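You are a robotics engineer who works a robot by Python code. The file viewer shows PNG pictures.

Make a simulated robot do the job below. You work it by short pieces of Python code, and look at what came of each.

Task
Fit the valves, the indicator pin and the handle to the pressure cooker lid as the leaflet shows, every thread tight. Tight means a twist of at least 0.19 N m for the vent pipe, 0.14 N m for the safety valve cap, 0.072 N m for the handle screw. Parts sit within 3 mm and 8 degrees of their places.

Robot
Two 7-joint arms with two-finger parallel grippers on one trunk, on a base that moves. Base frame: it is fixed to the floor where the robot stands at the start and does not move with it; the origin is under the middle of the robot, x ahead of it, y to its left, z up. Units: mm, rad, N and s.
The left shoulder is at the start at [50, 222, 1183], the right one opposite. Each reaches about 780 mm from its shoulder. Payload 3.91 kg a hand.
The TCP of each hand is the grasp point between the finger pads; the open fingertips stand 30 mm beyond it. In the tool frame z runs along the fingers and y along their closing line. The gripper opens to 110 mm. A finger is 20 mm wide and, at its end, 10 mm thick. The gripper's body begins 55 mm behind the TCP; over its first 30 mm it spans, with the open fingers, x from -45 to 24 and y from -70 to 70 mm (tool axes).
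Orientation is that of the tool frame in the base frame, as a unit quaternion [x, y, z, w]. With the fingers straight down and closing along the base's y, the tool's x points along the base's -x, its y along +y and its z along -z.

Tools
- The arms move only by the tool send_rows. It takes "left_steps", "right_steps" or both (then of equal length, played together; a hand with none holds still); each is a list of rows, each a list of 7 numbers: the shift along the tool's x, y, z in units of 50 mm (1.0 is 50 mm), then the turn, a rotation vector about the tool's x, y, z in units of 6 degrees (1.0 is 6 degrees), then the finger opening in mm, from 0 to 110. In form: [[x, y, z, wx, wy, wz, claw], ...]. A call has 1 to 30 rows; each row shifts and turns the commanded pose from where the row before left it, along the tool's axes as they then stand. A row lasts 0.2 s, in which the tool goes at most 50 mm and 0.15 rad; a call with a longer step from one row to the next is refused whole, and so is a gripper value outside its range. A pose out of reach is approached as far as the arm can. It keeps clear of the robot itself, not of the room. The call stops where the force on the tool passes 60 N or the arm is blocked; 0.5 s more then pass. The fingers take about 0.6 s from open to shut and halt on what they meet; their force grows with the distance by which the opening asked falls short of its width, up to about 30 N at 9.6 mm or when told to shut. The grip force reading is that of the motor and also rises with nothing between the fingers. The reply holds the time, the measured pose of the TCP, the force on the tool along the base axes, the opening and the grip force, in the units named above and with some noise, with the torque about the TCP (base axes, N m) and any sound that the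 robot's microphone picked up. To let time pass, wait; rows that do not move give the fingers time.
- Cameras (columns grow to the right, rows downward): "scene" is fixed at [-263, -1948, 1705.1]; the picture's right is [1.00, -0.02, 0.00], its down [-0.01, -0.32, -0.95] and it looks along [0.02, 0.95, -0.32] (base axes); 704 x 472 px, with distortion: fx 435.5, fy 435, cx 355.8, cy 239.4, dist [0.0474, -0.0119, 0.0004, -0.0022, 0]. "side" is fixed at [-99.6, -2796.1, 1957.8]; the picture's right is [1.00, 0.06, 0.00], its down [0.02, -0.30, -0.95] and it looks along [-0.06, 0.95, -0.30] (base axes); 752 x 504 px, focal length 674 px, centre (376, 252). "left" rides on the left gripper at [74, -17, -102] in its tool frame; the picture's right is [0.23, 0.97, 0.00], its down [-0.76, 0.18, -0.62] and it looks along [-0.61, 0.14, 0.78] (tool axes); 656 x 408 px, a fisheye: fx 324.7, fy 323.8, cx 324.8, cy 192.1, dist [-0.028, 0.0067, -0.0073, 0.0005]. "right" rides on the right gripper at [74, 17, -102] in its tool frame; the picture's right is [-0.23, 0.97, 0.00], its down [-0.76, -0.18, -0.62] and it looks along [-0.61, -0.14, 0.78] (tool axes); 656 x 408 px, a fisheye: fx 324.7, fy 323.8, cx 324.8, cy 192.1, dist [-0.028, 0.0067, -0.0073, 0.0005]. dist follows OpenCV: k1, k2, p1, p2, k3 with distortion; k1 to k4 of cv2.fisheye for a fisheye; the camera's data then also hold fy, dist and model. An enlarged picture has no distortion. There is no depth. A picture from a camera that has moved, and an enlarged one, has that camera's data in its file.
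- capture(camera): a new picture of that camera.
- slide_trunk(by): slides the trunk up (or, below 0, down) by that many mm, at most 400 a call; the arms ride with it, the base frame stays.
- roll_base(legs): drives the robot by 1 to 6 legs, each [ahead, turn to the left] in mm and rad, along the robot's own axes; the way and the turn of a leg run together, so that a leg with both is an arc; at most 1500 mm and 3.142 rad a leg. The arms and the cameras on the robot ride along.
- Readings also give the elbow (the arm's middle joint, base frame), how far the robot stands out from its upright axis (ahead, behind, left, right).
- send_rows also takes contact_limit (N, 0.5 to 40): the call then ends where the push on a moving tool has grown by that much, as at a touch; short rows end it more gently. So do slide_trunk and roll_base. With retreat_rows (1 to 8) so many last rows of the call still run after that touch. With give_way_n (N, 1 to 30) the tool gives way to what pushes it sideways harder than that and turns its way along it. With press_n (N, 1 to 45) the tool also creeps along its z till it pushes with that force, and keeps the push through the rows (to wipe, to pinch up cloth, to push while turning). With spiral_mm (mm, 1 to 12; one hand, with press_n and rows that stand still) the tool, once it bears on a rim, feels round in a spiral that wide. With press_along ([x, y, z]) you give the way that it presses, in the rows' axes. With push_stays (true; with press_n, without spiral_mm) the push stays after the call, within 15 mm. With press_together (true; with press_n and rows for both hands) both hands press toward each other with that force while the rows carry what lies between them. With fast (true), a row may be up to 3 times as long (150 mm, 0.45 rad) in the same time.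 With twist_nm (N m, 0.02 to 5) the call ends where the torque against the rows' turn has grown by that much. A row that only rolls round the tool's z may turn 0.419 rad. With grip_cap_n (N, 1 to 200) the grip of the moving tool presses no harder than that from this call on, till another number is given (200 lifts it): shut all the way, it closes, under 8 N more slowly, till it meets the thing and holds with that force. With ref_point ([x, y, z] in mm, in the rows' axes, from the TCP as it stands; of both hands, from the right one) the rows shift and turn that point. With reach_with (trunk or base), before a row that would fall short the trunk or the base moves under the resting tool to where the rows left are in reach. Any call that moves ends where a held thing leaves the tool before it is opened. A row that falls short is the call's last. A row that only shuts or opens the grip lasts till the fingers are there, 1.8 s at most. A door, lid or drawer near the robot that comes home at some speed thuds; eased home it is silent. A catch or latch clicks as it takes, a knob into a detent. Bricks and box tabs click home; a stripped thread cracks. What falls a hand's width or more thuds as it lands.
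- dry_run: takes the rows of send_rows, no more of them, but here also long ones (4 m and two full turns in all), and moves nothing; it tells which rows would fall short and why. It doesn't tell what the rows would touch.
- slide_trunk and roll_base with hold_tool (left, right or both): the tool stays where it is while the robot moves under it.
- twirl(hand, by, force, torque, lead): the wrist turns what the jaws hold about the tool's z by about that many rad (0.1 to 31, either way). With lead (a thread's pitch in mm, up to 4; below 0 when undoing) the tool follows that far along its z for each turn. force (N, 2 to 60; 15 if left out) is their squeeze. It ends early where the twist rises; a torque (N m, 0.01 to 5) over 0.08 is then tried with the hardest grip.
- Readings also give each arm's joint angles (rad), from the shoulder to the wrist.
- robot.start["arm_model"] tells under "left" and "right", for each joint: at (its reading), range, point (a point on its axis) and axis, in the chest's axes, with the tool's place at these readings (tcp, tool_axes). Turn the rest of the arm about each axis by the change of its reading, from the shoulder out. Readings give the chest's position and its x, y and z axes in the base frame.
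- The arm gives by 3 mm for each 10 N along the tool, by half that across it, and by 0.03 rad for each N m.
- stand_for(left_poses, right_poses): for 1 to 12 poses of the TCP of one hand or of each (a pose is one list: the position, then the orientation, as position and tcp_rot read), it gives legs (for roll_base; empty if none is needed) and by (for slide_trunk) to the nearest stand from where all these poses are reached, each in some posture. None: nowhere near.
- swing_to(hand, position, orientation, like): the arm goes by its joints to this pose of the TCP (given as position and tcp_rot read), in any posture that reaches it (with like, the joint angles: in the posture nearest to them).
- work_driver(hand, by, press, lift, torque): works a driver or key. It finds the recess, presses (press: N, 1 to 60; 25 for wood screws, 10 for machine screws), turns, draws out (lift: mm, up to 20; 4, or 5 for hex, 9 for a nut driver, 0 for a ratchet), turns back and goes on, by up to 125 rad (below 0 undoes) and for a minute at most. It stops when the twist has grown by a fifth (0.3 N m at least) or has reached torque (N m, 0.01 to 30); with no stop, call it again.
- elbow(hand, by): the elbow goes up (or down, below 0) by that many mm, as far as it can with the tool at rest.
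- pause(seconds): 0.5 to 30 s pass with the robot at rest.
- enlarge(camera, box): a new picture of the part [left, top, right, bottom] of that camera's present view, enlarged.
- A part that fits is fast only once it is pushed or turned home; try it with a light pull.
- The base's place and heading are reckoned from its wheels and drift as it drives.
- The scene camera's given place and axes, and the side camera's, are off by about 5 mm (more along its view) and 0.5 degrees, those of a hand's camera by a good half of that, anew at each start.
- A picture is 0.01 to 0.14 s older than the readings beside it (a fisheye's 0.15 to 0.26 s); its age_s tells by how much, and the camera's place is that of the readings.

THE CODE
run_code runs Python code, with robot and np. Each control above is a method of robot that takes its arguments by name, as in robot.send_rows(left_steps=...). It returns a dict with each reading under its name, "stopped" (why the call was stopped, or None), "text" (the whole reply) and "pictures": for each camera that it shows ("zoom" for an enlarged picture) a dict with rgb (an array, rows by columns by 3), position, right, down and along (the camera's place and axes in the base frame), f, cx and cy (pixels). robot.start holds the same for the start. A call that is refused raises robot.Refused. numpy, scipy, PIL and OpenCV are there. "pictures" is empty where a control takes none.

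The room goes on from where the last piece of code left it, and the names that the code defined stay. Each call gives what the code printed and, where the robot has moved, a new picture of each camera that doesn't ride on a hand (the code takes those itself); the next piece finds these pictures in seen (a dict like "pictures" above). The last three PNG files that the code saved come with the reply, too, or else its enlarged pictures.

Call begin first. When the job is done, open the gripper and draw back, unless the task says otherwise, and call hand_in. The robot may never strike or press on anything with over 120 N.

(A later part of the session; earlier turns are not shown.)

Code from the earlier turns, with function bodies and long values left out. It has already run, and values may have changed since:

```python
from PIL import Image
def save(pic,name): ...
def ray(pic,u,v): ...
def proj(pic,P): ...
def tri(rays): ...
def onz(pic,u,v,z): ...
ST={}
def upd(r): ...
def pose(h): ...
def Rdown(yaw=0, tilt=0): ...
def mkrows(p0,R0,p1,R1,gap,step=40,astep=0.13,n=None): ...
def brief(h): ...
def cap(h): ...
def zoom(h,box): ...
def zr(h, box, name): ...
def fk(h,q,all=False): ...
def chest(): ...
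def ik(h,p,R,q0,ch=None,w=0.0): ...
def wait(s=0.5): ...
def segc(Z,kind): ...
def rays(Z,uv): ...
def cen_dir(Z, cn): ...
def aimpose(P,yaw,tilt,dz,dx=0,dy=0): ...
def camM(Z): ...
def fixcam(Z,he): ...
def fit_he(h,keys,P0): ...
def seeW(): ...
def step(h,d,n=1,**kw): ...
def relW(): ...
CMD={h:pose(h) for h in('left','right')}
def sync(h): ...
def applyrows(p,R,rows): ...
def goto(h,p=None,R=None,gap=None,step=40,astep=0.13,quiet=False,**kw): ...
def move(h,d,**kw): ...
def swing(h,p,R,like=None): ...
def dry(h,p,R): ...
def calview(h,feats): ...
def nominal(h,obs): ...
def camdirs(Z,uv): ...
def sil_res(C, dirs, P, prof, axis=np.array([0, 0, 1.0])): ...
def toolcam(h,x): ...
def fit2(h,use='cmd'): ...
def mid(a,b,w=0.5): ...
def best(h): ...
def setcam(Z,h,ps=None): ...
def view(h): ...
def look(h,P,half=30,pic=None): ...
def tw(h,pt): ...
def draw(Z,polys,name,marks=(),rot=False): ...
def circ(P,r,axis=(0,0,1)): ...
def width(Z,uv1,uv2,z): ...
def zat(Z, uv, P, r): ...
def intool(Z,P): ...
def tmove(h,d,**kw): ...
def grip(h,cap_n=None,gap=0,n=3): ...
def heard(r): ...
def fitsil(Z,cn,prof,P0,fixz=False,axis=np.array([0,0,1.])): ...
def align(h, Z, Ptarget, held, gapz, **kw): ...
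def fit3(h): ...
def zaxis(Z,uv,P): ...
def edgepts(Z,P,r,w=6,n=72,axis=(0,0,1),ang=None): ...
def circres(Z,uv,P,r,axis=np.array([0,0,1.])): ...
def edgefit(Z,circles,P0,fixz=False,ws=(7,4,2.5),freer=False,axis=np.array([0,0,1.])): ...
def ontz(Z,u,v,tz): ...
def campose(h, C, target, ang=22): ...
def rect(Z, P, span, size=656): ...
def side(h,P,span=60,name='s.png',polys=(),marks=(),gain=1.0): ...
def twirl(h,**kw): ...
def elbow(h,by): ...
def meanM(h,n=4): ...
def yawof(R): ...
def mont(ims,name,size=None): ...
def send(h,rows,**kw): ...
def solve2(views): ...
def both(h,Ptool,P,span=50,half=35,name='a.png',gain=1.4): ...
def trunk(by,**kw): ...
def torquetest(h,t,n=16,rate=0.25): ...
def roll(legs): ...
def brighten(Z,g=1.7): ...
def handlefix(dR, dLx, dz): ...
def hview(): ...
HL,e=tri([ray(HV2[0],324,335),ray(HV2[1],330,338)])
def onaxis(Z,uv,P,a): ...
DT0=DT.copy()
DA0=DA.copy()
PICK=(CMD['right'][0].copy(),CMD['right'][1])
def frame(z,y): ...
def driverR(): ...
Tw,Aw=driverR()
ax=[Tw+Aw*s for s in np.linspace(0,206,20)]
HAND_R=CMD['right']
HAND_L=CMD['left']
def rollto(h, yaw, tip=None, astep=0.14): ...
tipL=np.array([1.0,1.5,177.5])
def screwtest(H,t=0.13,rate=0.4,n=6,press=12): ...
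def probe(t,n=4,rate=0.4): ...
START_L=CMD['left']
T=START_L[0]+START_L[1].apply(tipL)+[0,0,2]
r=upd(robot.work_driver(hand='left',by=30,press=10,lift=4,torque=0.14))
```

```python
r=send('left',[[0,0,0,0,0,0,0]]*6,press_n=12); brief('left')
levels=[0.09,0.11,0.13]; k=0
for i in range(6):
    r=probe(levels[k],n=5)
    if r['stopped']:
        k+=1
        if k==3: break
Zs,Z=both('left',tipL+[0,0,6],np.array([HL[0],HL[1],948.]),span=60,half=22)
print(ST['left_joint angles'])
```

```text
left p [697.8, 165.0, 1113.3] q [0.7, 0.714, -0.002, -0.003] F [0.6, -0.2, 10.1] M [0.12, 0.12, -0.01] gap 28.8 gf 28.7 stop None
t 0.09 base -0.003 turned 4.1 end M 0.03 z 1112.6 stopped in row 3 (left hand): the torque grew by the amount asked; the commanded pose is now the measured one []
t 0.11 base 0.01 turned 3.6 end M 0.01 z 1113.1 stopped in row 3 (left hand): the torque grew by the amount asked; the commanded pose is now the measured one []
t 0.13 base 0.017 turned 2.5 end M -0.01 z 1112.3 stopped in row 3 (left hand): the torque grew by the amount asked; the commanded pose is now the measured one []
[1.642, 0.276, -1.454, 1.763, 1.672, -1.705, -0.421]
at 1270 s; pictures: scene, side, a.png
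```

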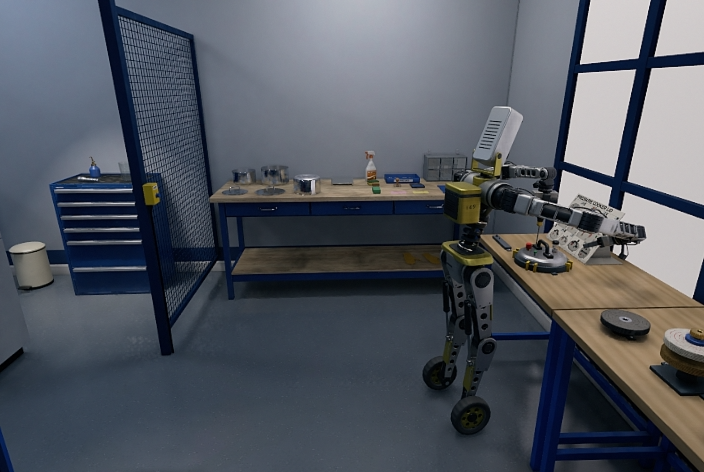

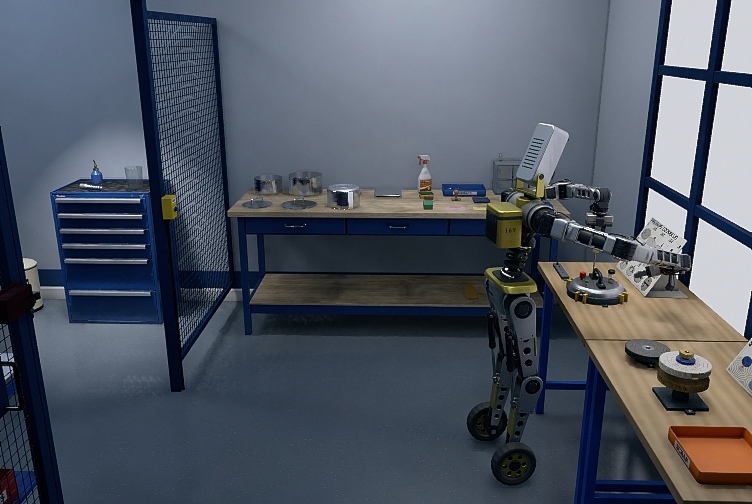

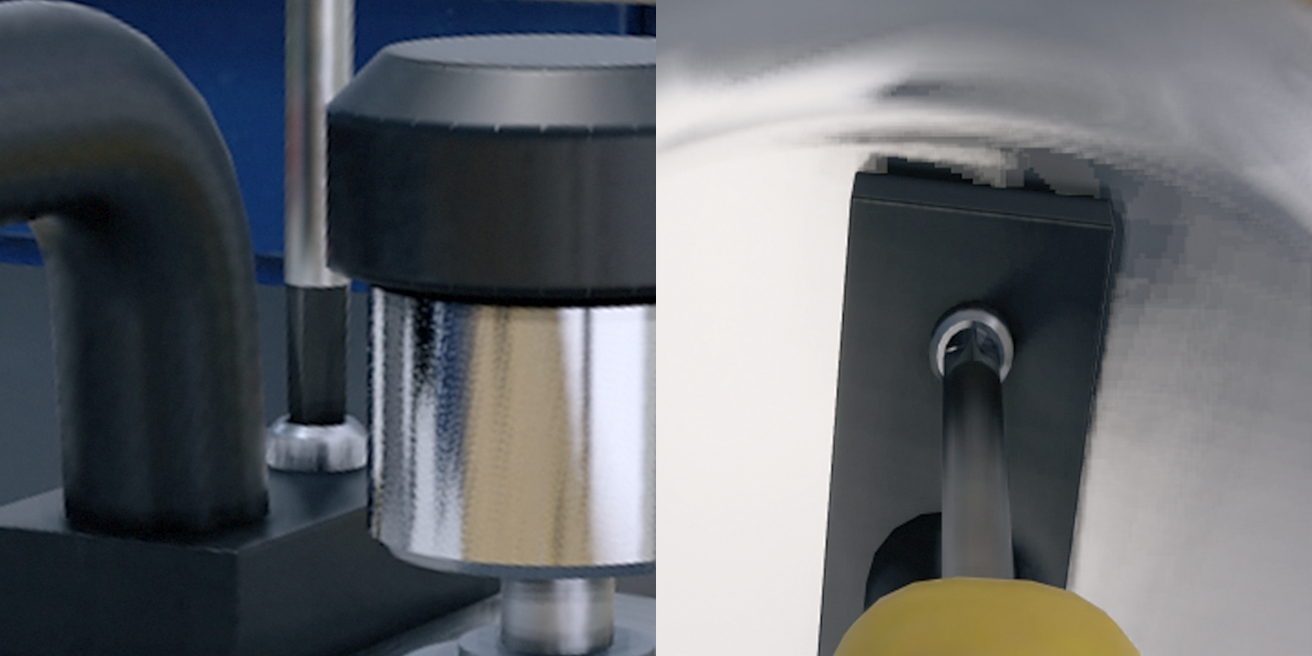

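```python
r=probe(0.17,n=4)
brief('left')
```

```text
t 0.17 base 0.01 turned 9.4 end M 0.11 z 1112.6 None []
left p [698.6, 162.0, 1112.6] q [0.787, 0.617, -0.001, -0.007] F [-0.5, 0.4, 10.5] M [0.11, 0.14, 0.11] gap 28.8 gf 29.5 stop None
at 1275 s; pictures: scene, side
```

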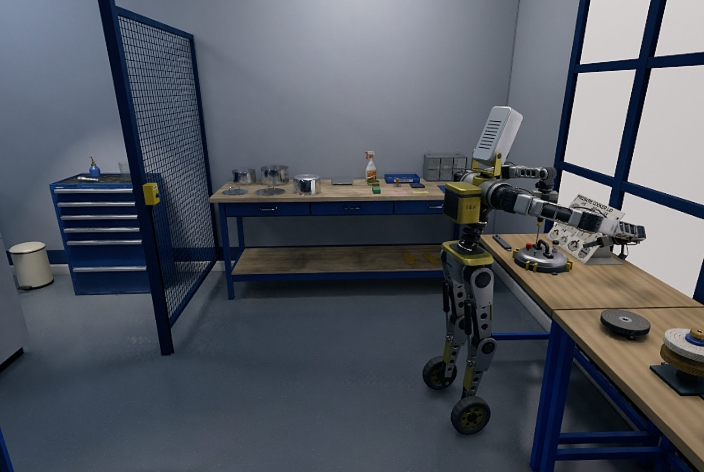

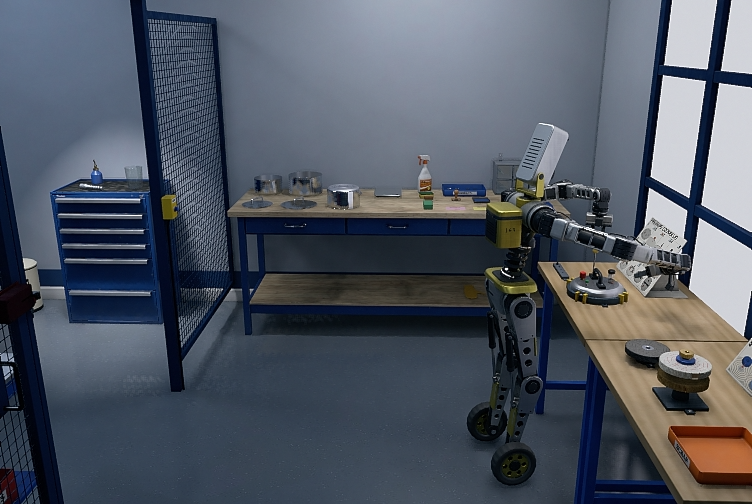

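```python
print([k for k in ST.keys() if not k.startswith(('left','right','stopped'))])
r=send('left',[[0,0,0,0,0,-0.2,0]],ref_point=list(tipL))
r=move('left',[0,0,8],step=4)
Zs,Z=both('left',tipL+[0,0,6],np.array([HL[0],HL[1],948.]),span=60,half=22)
r=move('left',[0,0,75],step=20)
r=goto('left',np.array([700,90,1200.]),Rdown(-50),astep=0.1)
Zl=look('left',np.array([700,92,930.]),130); save(Zl,'b.png')
```

```text
['time', 'trunk travel left (down, up)', 'robot x, y, heading', 'stands out', 'chest position', 'chest axes', 'arm_model', 'taken', 'fingers rolled', 'strokes', 'turned']
!! off command [ 0.1  0.6 -7.6] [-0.   -0.   -0.01]
left p [698.7, 162.6, 1113.0] q [0.782, 0.623, 0.0, -0.008] F [-0.8, -0.7, -3.8] M [0.0, 0.08, 0.06] gap 28.8 gf 28.7 stop None
left p [699.0, 162.5, 1190.0] q [0.783, 0.622, -0.001, -0.007] F [-0.1, 0.7, -1.5] M [0.0, 0.02, -0.01] gap 28.8 gf 28.8 stop None
left p [700.0, 92.2, 1201.4] q [0.422, 0.906, -0.004, 0.0] F [-0.5, 0.6, -0.3] M [0.03, 0.03, -0.02] gap 28.8 gf 28.4 stop None
at 1280 s; pictures: scene, side, a.png, b.png
```

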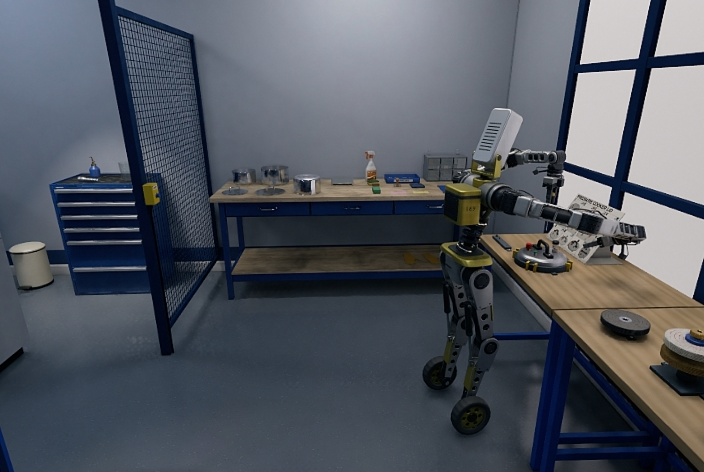

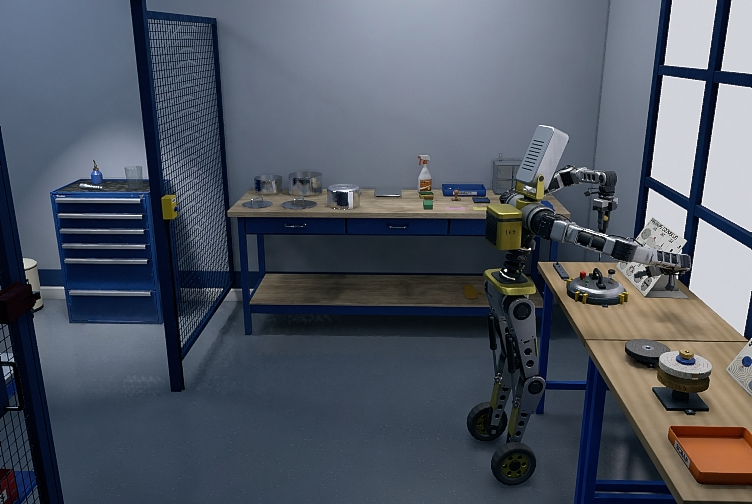

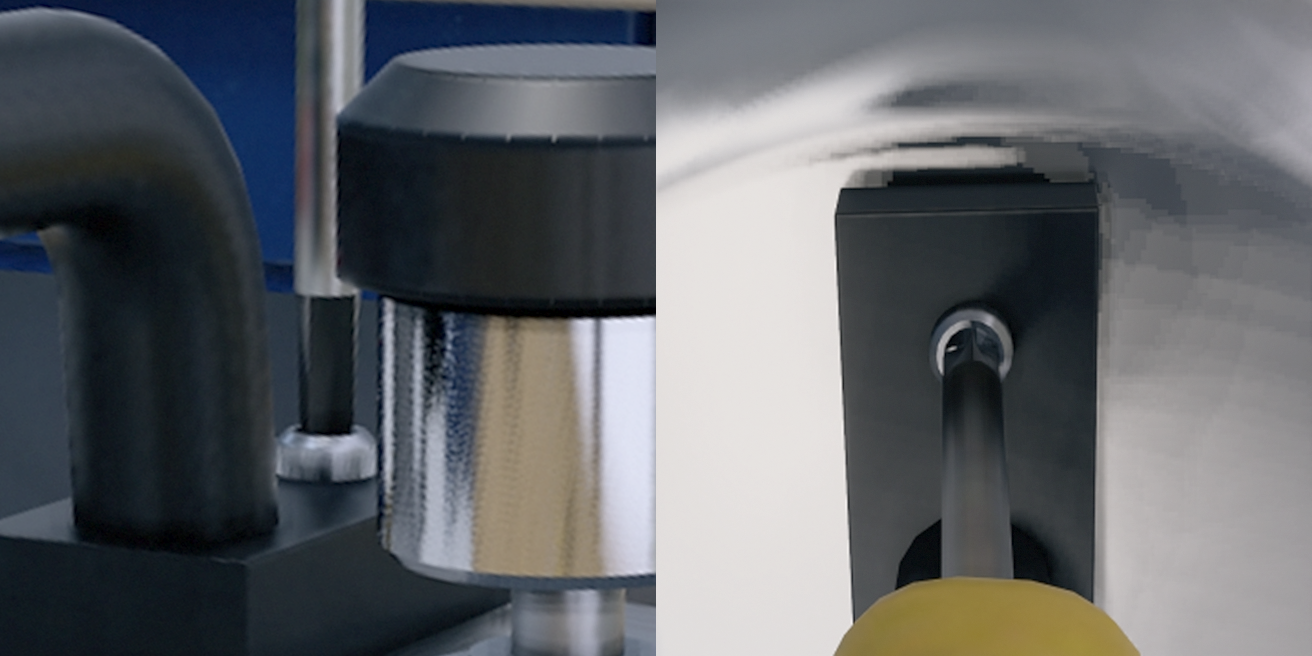

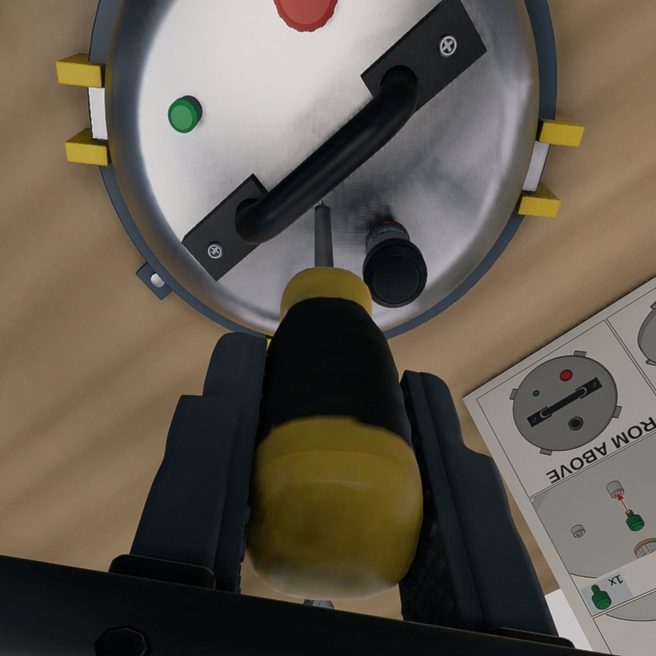

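```python
sync('right')
r=move('right',[0,-110,90],step=30)
print(dry('right',np.array([690,-300,1185.]),HAND_R[1]))
r=goto('right',np.array([690,-300,1185.]),HAND_R[1],step=30,astep=0.1)
print(ST['right_elbow'],ST['right_joint angles'])
print(dry('left',np.array([700,110,1200.]),HAND_L[1]))
r=goto('left',np.array([700,110,1200.]),HAND_L[1],astep=0.09)
print(ST['left_elbow'],ST['left_joint angles'])
print(dry('left',HAND_L[0],HAND_L[1]))
```

```text
right p [854.1, -174.7, 1109.9] q [0.75, -0.431, -0.435, -0.248] F [-0.1, -0.2, -0.5] M [-0.02, 0.0, 0.02] gap 56.4 gf 0.0 stop None
every row is in reach
right p [687.9, -299.7, 1184.5] q [-0.641, 0.767, 0.001, 0.002] F [-0.5, 0.0, -0.2] M [-0.01, 0.03, -0.02] gap 56.4 gf 0.1 stop None
[465.8, -433.7, 1246.0] [1.684, 1.772, -1.178, 2.082, 1.815, -2.014, -0.782]
every row is in reach
left p [700.7, 111.0, 1200.8] q [0.063, 0.725, -0.684, -0.058] F [-0.6, 0.2, -0.9] M [0.06, -0.01, -0.01] gap 28.8 gf 28.7 stop None
[529.4, 483.2, 1132.4] [1.112, 0.525, -1.068, 1.731, 2.501, -0.993, 0.4]
every row is in reach
at 1290 s; pictures: scene, side
```

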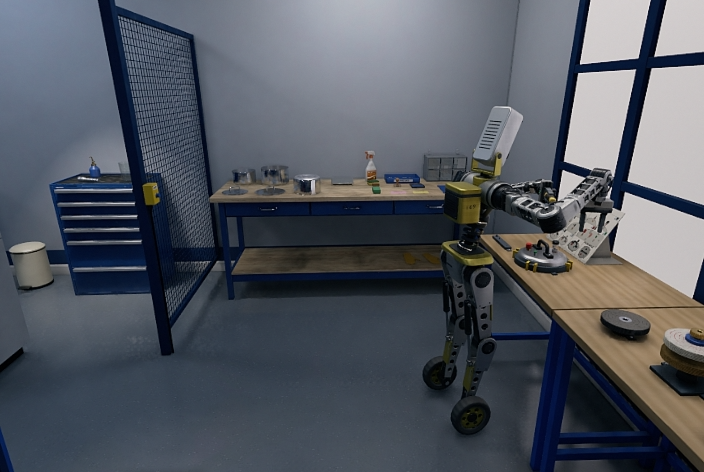

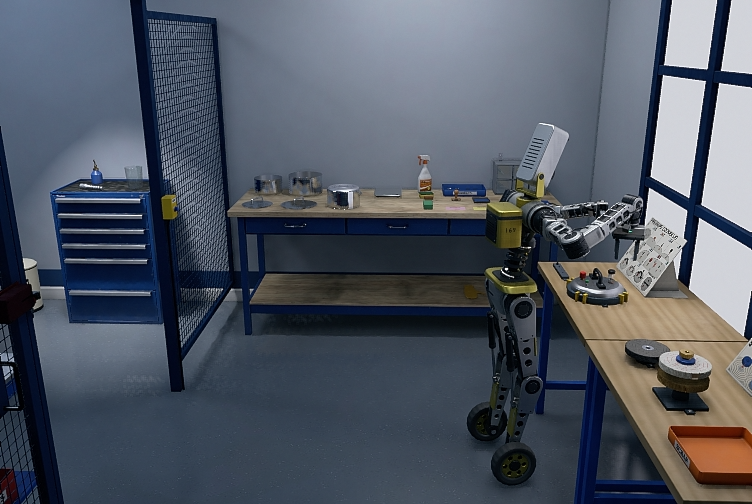

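```python
r=goto('left',HAND_L[0],HAND_L[1],step=25)
print(dry('right',HAND_R[0]+[0,0,55],HAND_R[1]))
r=goto('right',HAND_R[0]+[0,0,55],HAND_R[1],step=30,contact_limit=5)
wait(0.5)
pL,RL=best('left'); pR,RR=best('right')
Zr=look('right',Tw+Aw*60,130); draw(Zr,[np.array(ax), np.array([pL+RL.apply([0,0,z]) for z in np.linspace(-30,180,20)])],'a.png')
Zl=look('left',Tw+Aw*130,130); draw(Zl,[np.array(ax)],'b.png')
```

```text
left p [689.2, 23.0, 1107.7] q [0.063, 0.725, -0.684, -0.058] F [-0.1, 0.2, -1.1] M [0.01, -0.06, 0.02] gap 28.8 gf 28.0 stop None
every row is in reach
right p [677.5, -30.3, 1179.2] q [-0.643, 0.766, 0.001, 0.002] F [0.8, -0.7, -0.4] M [0.0, -0.01, 0.03] gap 56.4 gf 0.2 stop None
at 1304 s; pictures: scene, side, a.png, b.png
```

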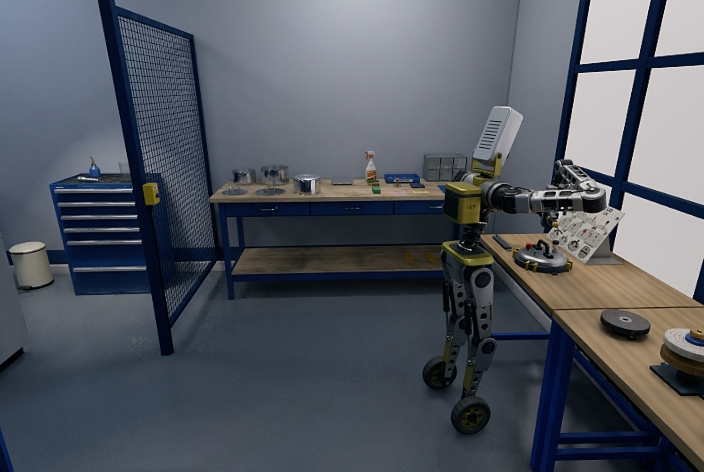

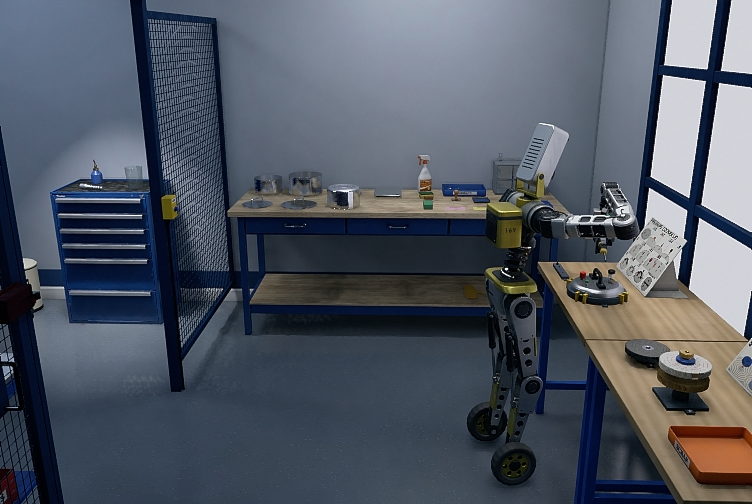

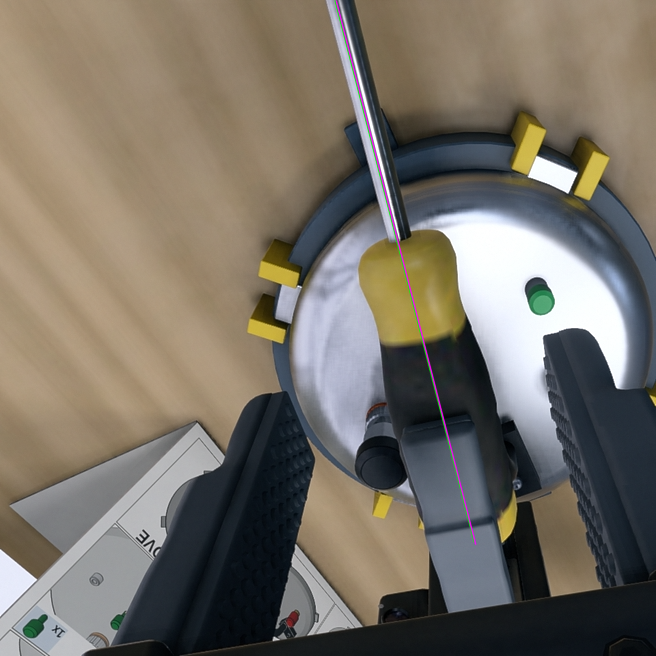

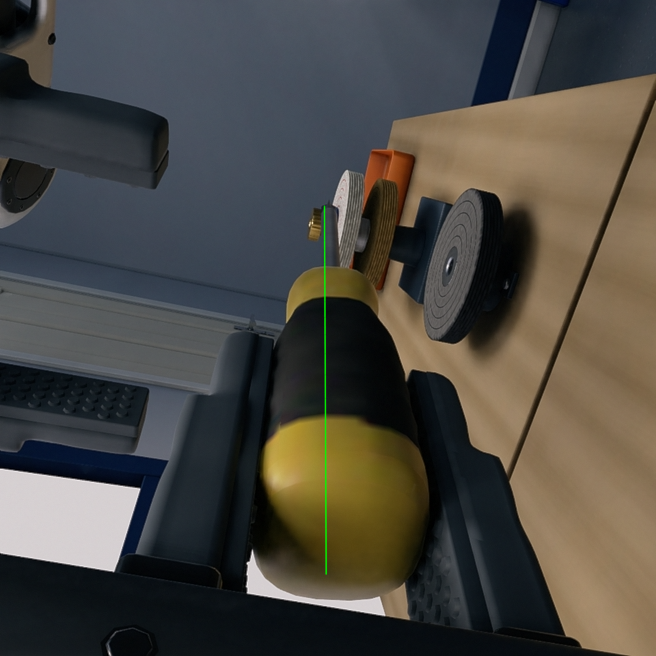

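```python
r=goto('right',HAND_R[0]+[0,0,-0.5],HAND_R[1],step=15,contact_limit=4)
Zl=look('left',Tw+Aw*150,130); draw(Zl,[np.array(ax)],'b.png')
if not r['stopped']:
    grip('right',8,0,n=8); brief('left')
    grip('right',200,0,n=4); brief('left')
Zr=look('right',Tw+Aw*70,100); draw(Zr,[np.array(ax)],'a.png')
```

```text
right p [679.2, -29.5, 1123.8] q [-0.643, 0.766, 0.0, 0.002] F [-0.6, 0.2, 0.9] M [-0.01, -0.02, -0.02] gap 56.4 gf 0.2 stop None
right p [679.5, -29.6, 1123.6] q [-0.643, 0.766, 0.0, 0.002] F [0.3, -0.1, 0.0] M [0.01, 0.0, 0.0] gap 28.4 gf 6.1 stop None
left p [689.2, 23.2, 1107.5] q [0.063, 0.725, -0.684, -0.058] F [0.9, -0.5, 0.0] M [0.09, 0.0, 0.01] gap 28.8 gf 28.6 stop None
right p [679.5, -29.6, 1123.5] q [-0.643, 0.766, 0.0, 0.002] F [0.4, -0.3, 0.2] M [0.0, 0.0, -0.01] gap 27.7 gf 29.2 stop None
left p [689.3, 23.2, 1107.5] q [0.063, 0.725, -0.684, -0.058] F [-0.2, -0.2, -0.7] M [0.05, -0.04, -0.01] gap 28.8 gf 28.6 stop None
at 1311 s; pictures: scene, side, b.png, a.png
```

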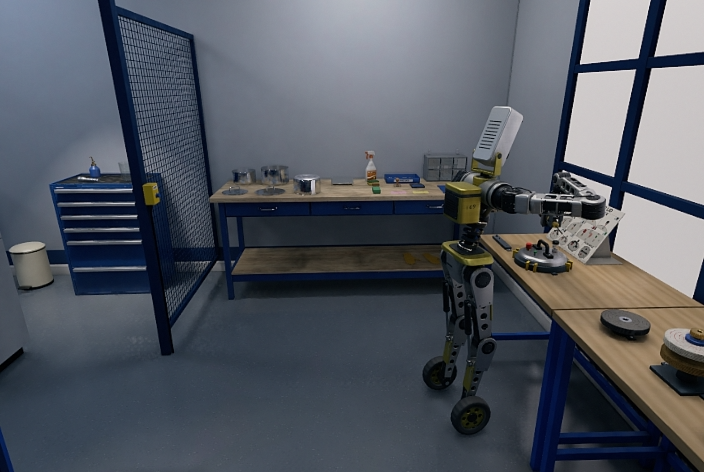

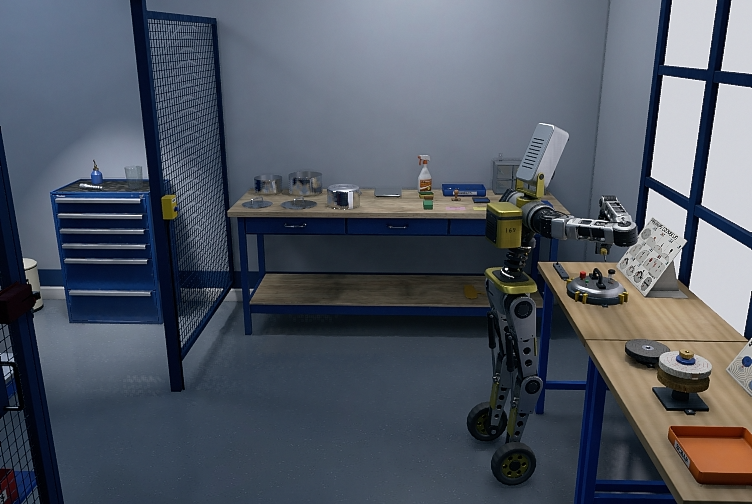

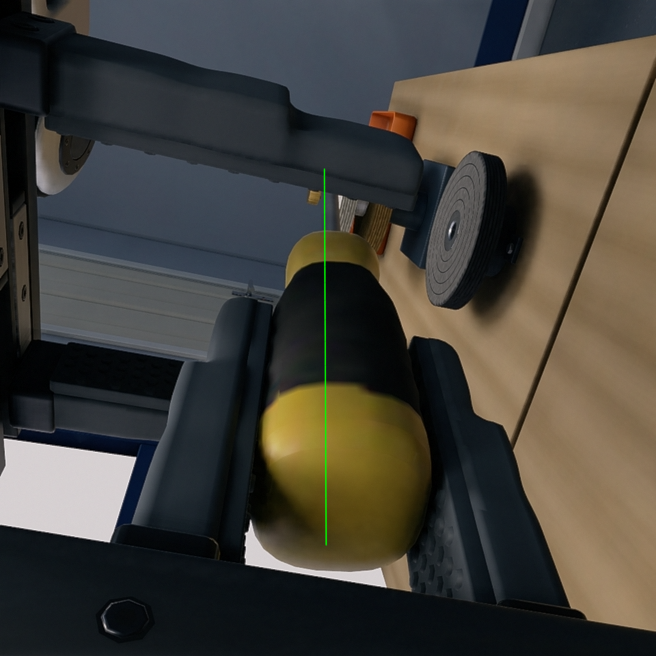

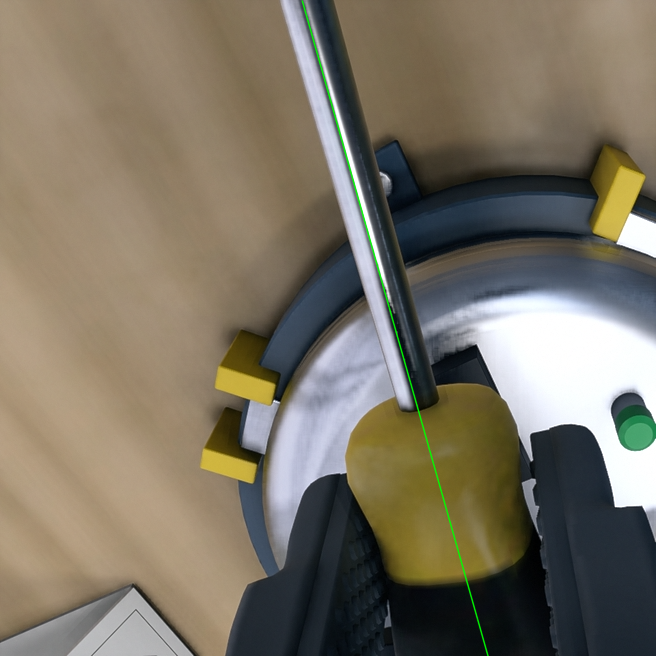

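```python
grip('left',gap=54,n=4); brief('right')
r=tmove('left',[0,0,-80],step=15,contact_limit=4); brief('right')
Zl=look('left',Tw+Aw*170,100); draw(Zl,[np.array(ax)],'b.png')
Zr=look('right',Tw+Aw*70,100); draw(Zr,[np.array(ax)],'a.png')
```

```text
left p [689.3, 23.2, 1107.5] q [0.063, 0.725, -0.684, -0.058] F [0.4, -0.1, -0.6] M [0.01, -0.01, 0.03] gap 53.9 gf 0.1 stop None
right p [679.7, -29.1, 1123.9] q [-0.643, 0.766, 0.001, 0.001] F [-0.1, -0.3, 0.0] M [0.0, 0.0, 0.0] gap 27.7 gf 28.9 stop None
left p [702.2, 102.5, 1114.9] q [0.063, 0.725, -0.684, -0.057] F [-0.4, 0.1, -0.1] M [0.01, -0.01, -0.02] gap 53.9 gf 0.0 stop None
right p [679.7, -29.0, 1124.0] q [-0.643, 0.766, 0.0, 0.002] F [0.2, -0.4, -0.3] M [0.0, -0.04, 0.01] gap 27.7 gf 29.0 stop None
at 1316 s; pictures: scene, side, b.png, a.png
```

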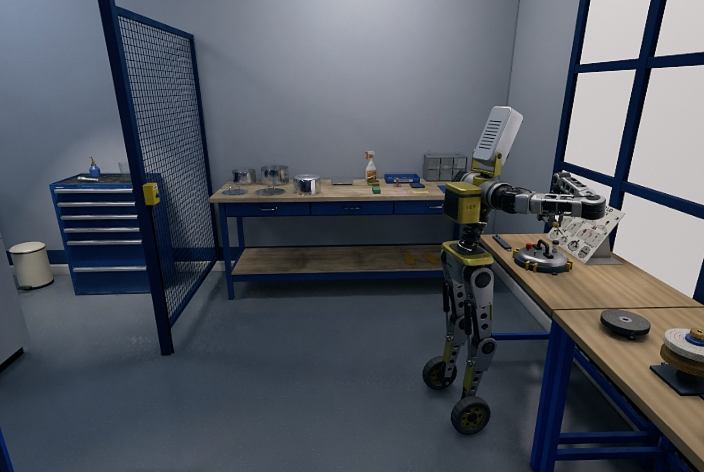

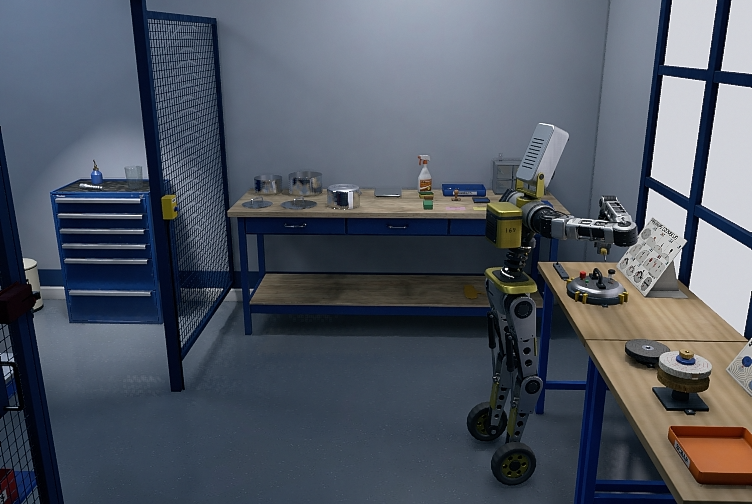

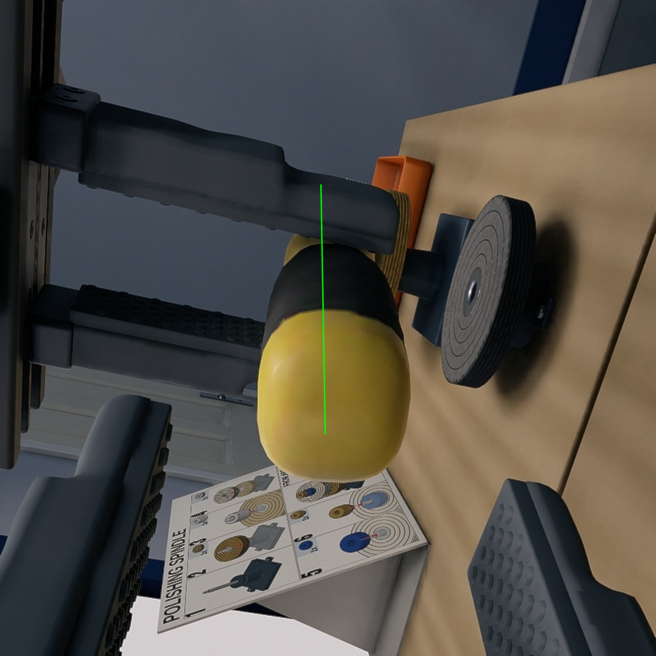

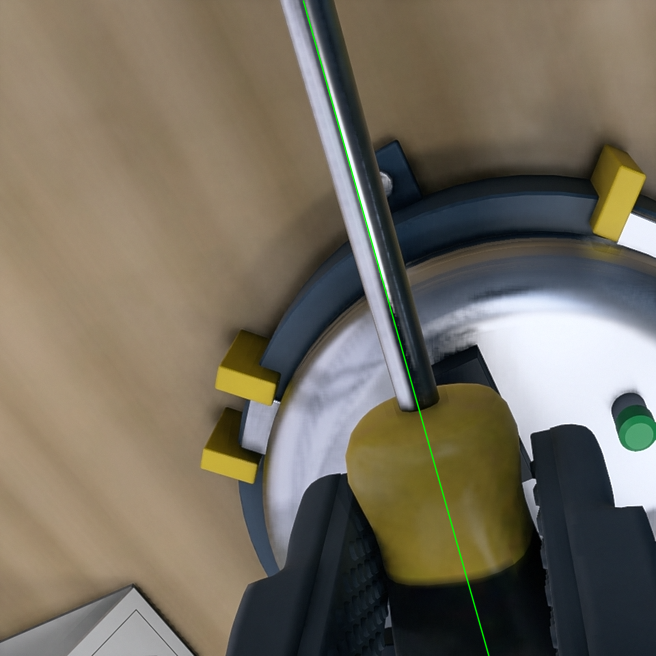

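```python
r=goto('left',np.array([660,180,1210.]),step=25)
pmid=np.array([850,-256,1080.])
print(dry('right',np.array([740,-200,1110.]),Rdown(50)))
r=goto('right',np.array([740,-200,1110.]),Rdown(50),step=25,astep=0.09)
print(dry('right',pmid,PICK[1]))
r=goto('right',pmid,PICK[1],step=25,astep=0.09)
print(ST['right_elbow'],ST['chest position'])
print(dry('right',PICK[0]+[0,0,10],PICK[1]))
```

```text
left p [660.4, 180.3, 1210.0] q [0.063, 0.725, -0.684, -0.058] F [-0.3, 0.3, 0.3] M [0.0, -0.04, 0.03] gap 53.9 gf 0.1 stop None
every row is in reach
right p [740.6, -198.5, 1112.0] q [-0.423, 0.906, 0.002, 0.003] F [0.0, -0.4, -0.3] M [0.01, -0.04, -0.01] gap 27.7 gf 28.4 stop None
every row is in reach
right p [851.7, -254.6, 1080.0] q [0.009, 1.0, -0.003, -0.001] F [0.0, 0.0, -0.8] M [-0.02, 0.0, -0.02] gap 27.7 gf 28.8 stop None
[597.4, -386.6, 1232.5] [331.1, 67.5, 1239.4]
every row is in reach
at 1323 s; pictures: scene, side
```

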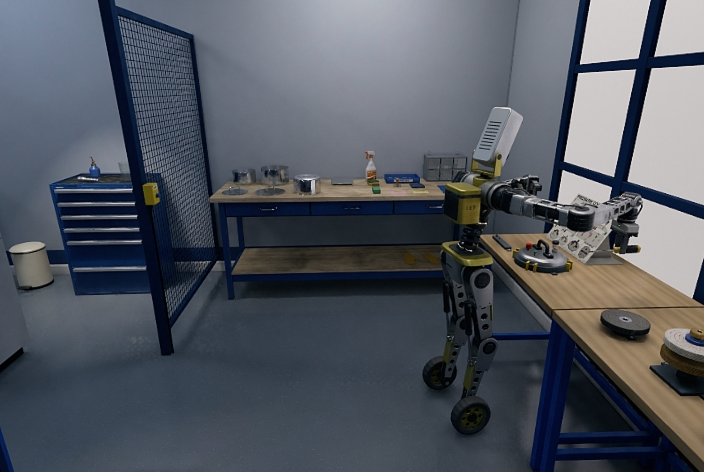

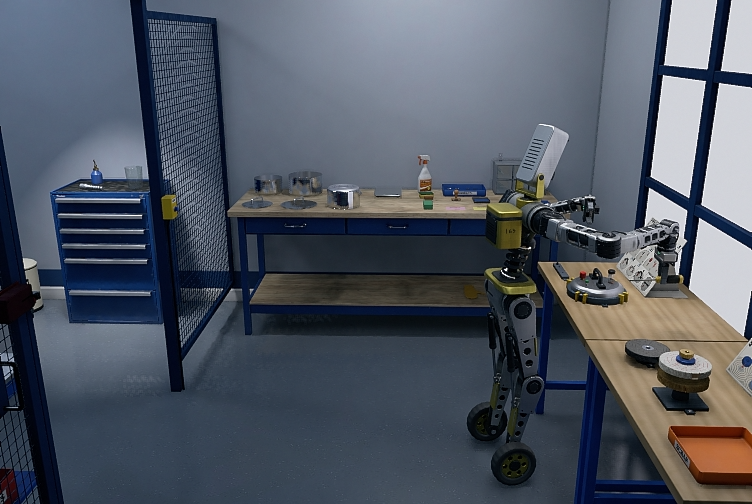

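```python
trunk(-55); sync('left'); sync('right'); brief('left'); brief('right'); print(ST['chest position'])
print(dry('right',PICK[0]+[0,0,25],PICK[1]))
r=goto('right',PICK[0]+[0,0,70],PICK[1],step=25)
r=goto('right',PICK[0]+[0,0,25],PICK[1],step=15,contact_limit=4)
pic=view('right'); draw(pic,[np.array([DT0+DA0*s for s in np.linspace(0,206,10)])],'a.png')
print(driverR(),DT0,DA0)
```

```text
[330.4, 67.0, 1185.4] [661.4, 181.9, 1155.6] [850.9, -255.6, 1025.3] [472.5, 527.0, 1071.2] [596.4, -387.4, 1182.5]
left p [661.4, 181.9, 1155.6] q [0.063, 0.725, -0.684, -0.057] F [-0.8, -0.1, -1.0] M [-0.01, 0.01, -0.01] gap 53.9 gf 0.2 stop None
right p [850.9, -255.6, 1025.3] q [0.008, 1.0, -0.003, 0.0] F [0.0, -0.6, 0.2] M [0.02, -0.01, -0.02] gap 27.7 gf 28.6 stop None
[330.4, 67.0, 1185.4]
every row is in reach
right p [934.0, -255.1, 964.1] q [0.013, 1.0, 0.002, 0.002] F [0.3, 0.3, -0.2] M [0.0, -0.01, 0.01] gap 27.7 gf 29.0 stop None
right p [933.5, -254.6, 919.1] q [0.013, 1.0, 0.002, 0.002] F [-0.6, 0.4, 0.4] M [-0.01, -0.02, -0.03] gap 27.7 gf 29.1 stop None
(array([ 810.29, -252.73,  892.8 ]), array([ 1.  , -0.02,  0.06])) [ 810.48 -252.76  867.32] [ 1.   -0.02  0.06]
at 1328 s; pictures: scene, side, a.png
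```

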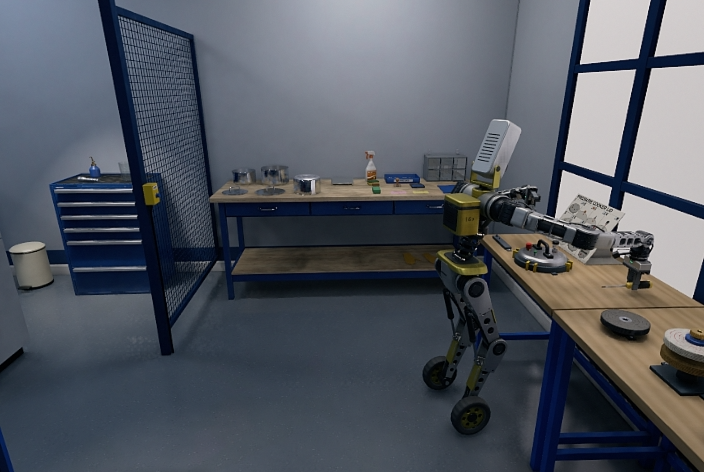

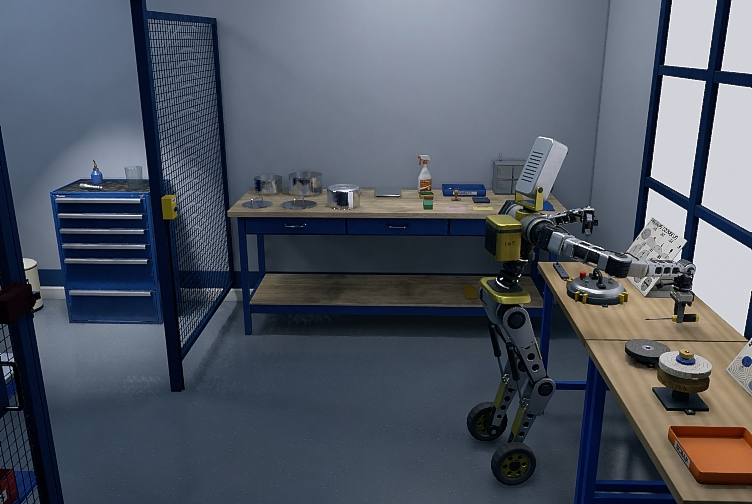

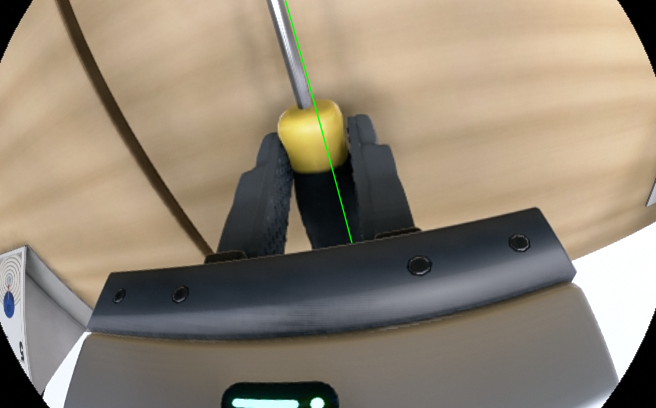

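```python
r=goto('right',PICK[0]+[0,0,7],PICK[1],step=6,contact_limit=3)
if not r['stopped']:
    r=goto('right',PICK[0]+[0,0,-2],PICK[1],step=1,contact_limit=2.5)
print(meanM('right',3))
```

```text
right p [932.9, -256.0, 900.6] q [0.013, 1.0, 0.002, 0.002] F [0.6, -0.6, 0.0] M [-0.01, -0.01, -0.04] gap 27.6 gf 29.5 stop None
right p [933.0, -254.8, 892.7] q [0.013, 1.0, 0.002, 0.002] F [0.8, -0.7, 0.5] M [-0.03, 0.02, 0.02] gap 27.6 gf 28.8 stop None
(array([-0.2 ,  0.07,  0.17]), array([-0.01, -0.01, -0.  ]))
at 1333 s; pictures: scene, side
```

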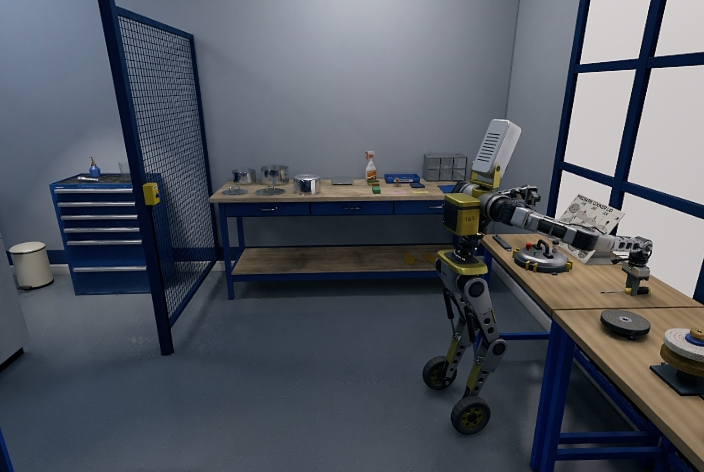

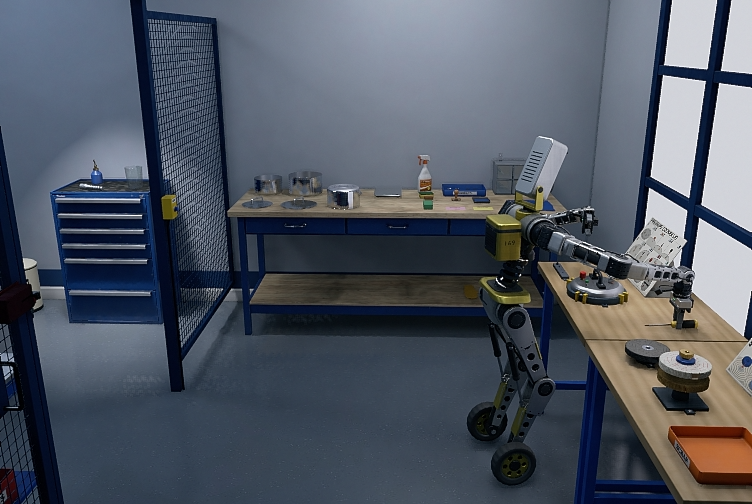

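```python
r=move('right',[0,0,-1.5],step=0.75,contact_limit=2)
F,M=meanM('right',3); print(F,M)
Z0=look('right',DT0+DA0*90,110); 
for g in (27,31,35,42,56):
    r=send('right',[[0,0,0,0,0,0,g]]*2); 
brief('right'); wait(1.0)
Z1=look('right',DT0+DA0*90,110); 
Image.fromarray(np.concatenate([Z0['rgb'],Z1['rgb']],1)).save('a.png')
```

```text
right p [933.0, -253.4, 891.1] q [0.013, 1.0, 0.002, 0.002] F [-1.0, -0.1, 0.2] M [0.04, 0.0, 0.02] gap 27.6 gf 28.6 stop stopped in row 2 (right hand): the force on the tool changed by as much as was asked; the commanded pose now lies on the row's line, as far along as the tool got
[ 0.1  -0.27 -0.5 ] [-0.01  0.    0.01]
right p [933.4, -253.3, 891.0] q [0.012, 1.0, 0.003, -0.003] F [-0.1, 0.1, 0.6] M [0.0, 0.03, 0.0] gap 56.3 gf 0.0 stop None
at 1340 s; pictures: scene, side, a.png
```

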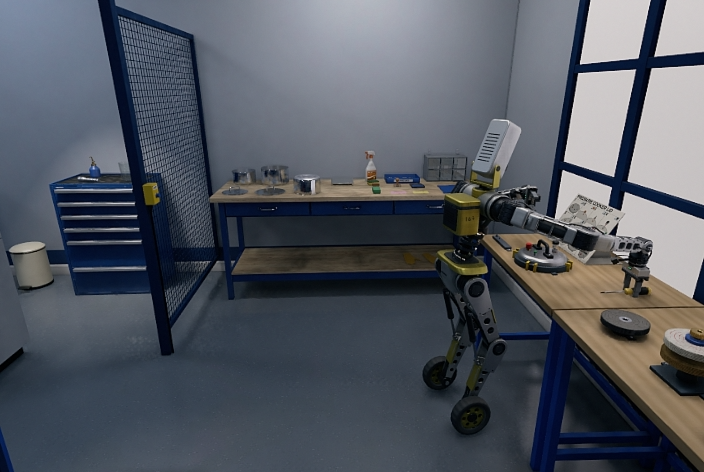

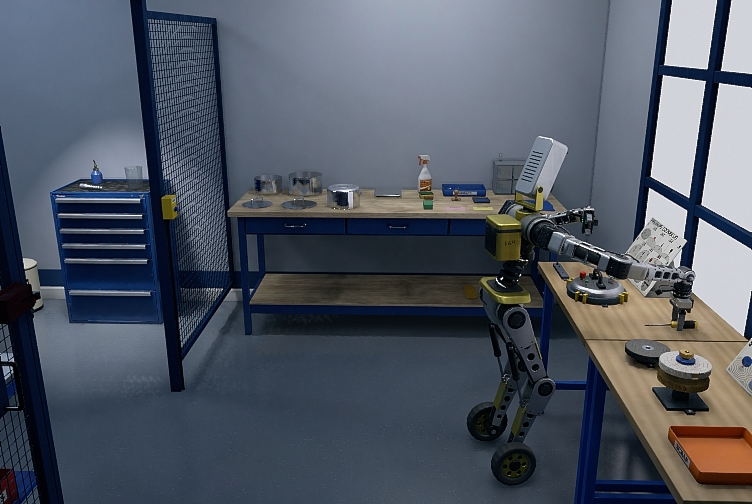

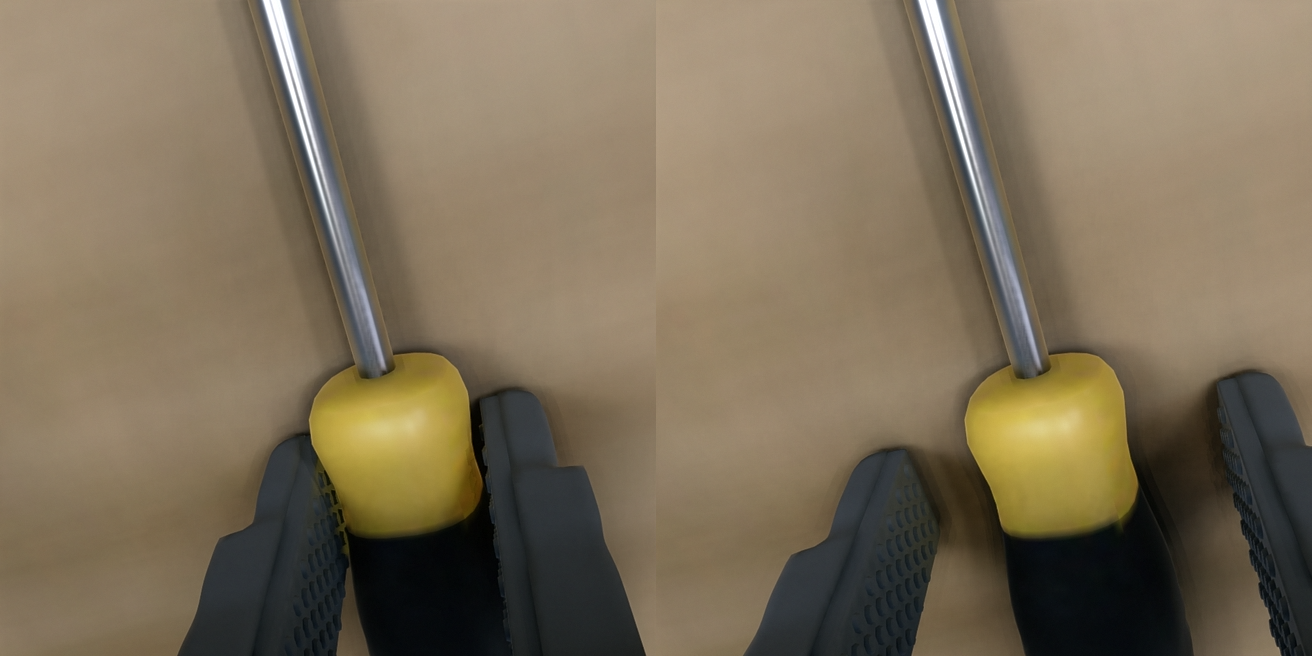

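```python
r=move('right',[0,0,60],step=12,contact_limit=4)
r=move('right',[-30,0,70],step=25)
wait(1.0)
pic=view('right'); Zd=look('right',DT0+DA0*100,150,pic); draw(Zd,[np.array([DT0+DA0*s for s in np.linspace(0,206,10)])],'a.png')
pc,Rc=campose('right',[705,-270,1000],[701,60,945])
print(dry('right',pc+[0,-60,60],Rc))
r=goto('right',pc+[0,-60,60],Rc,step=30,astep=0.1)
r=goto('right',pc,Rc,step=25)
wait(0.5)
Zs=side('right',np.array([700,70,935.]),span=260,name='b.png',gain=1.4)
```

```text
right p [931.0, -257.2, 952.5] q [0.013, 1.0, 0.003, -0.002] F [0.8, 0.3, 0.2] M [-0.04, 0.0, 0.01] gap 56.3 gf 0.0 stop None
right p [903.2, -256.2, 1020.0] q [0.012, 1.0, 0.002, -0.001] F [0.1, 0.1, 0.7] M [0.01, 0.01, -0.02] gap 56.3 gf 0.0 stop None
every row is in reach
right p [722.9, -209.2, 1070.7] q [0.621, -0.612, -0.349, -0.343] F [0.5, 0.3, 0.1] M [-0.01, -0.02, -0.01] gap 56.3 gf 0.1 stop None
right p [723.1, -148.1, 1010.0] q [0.622, -0.611, -0.35, -0.342] F [-0.3, 0.2, 0.4] M [0.0, 0.03, -0.02] gap 56.3 gf 0.1 stop None
at 1352 s; pictures: scene, side, a.png, b.png
```

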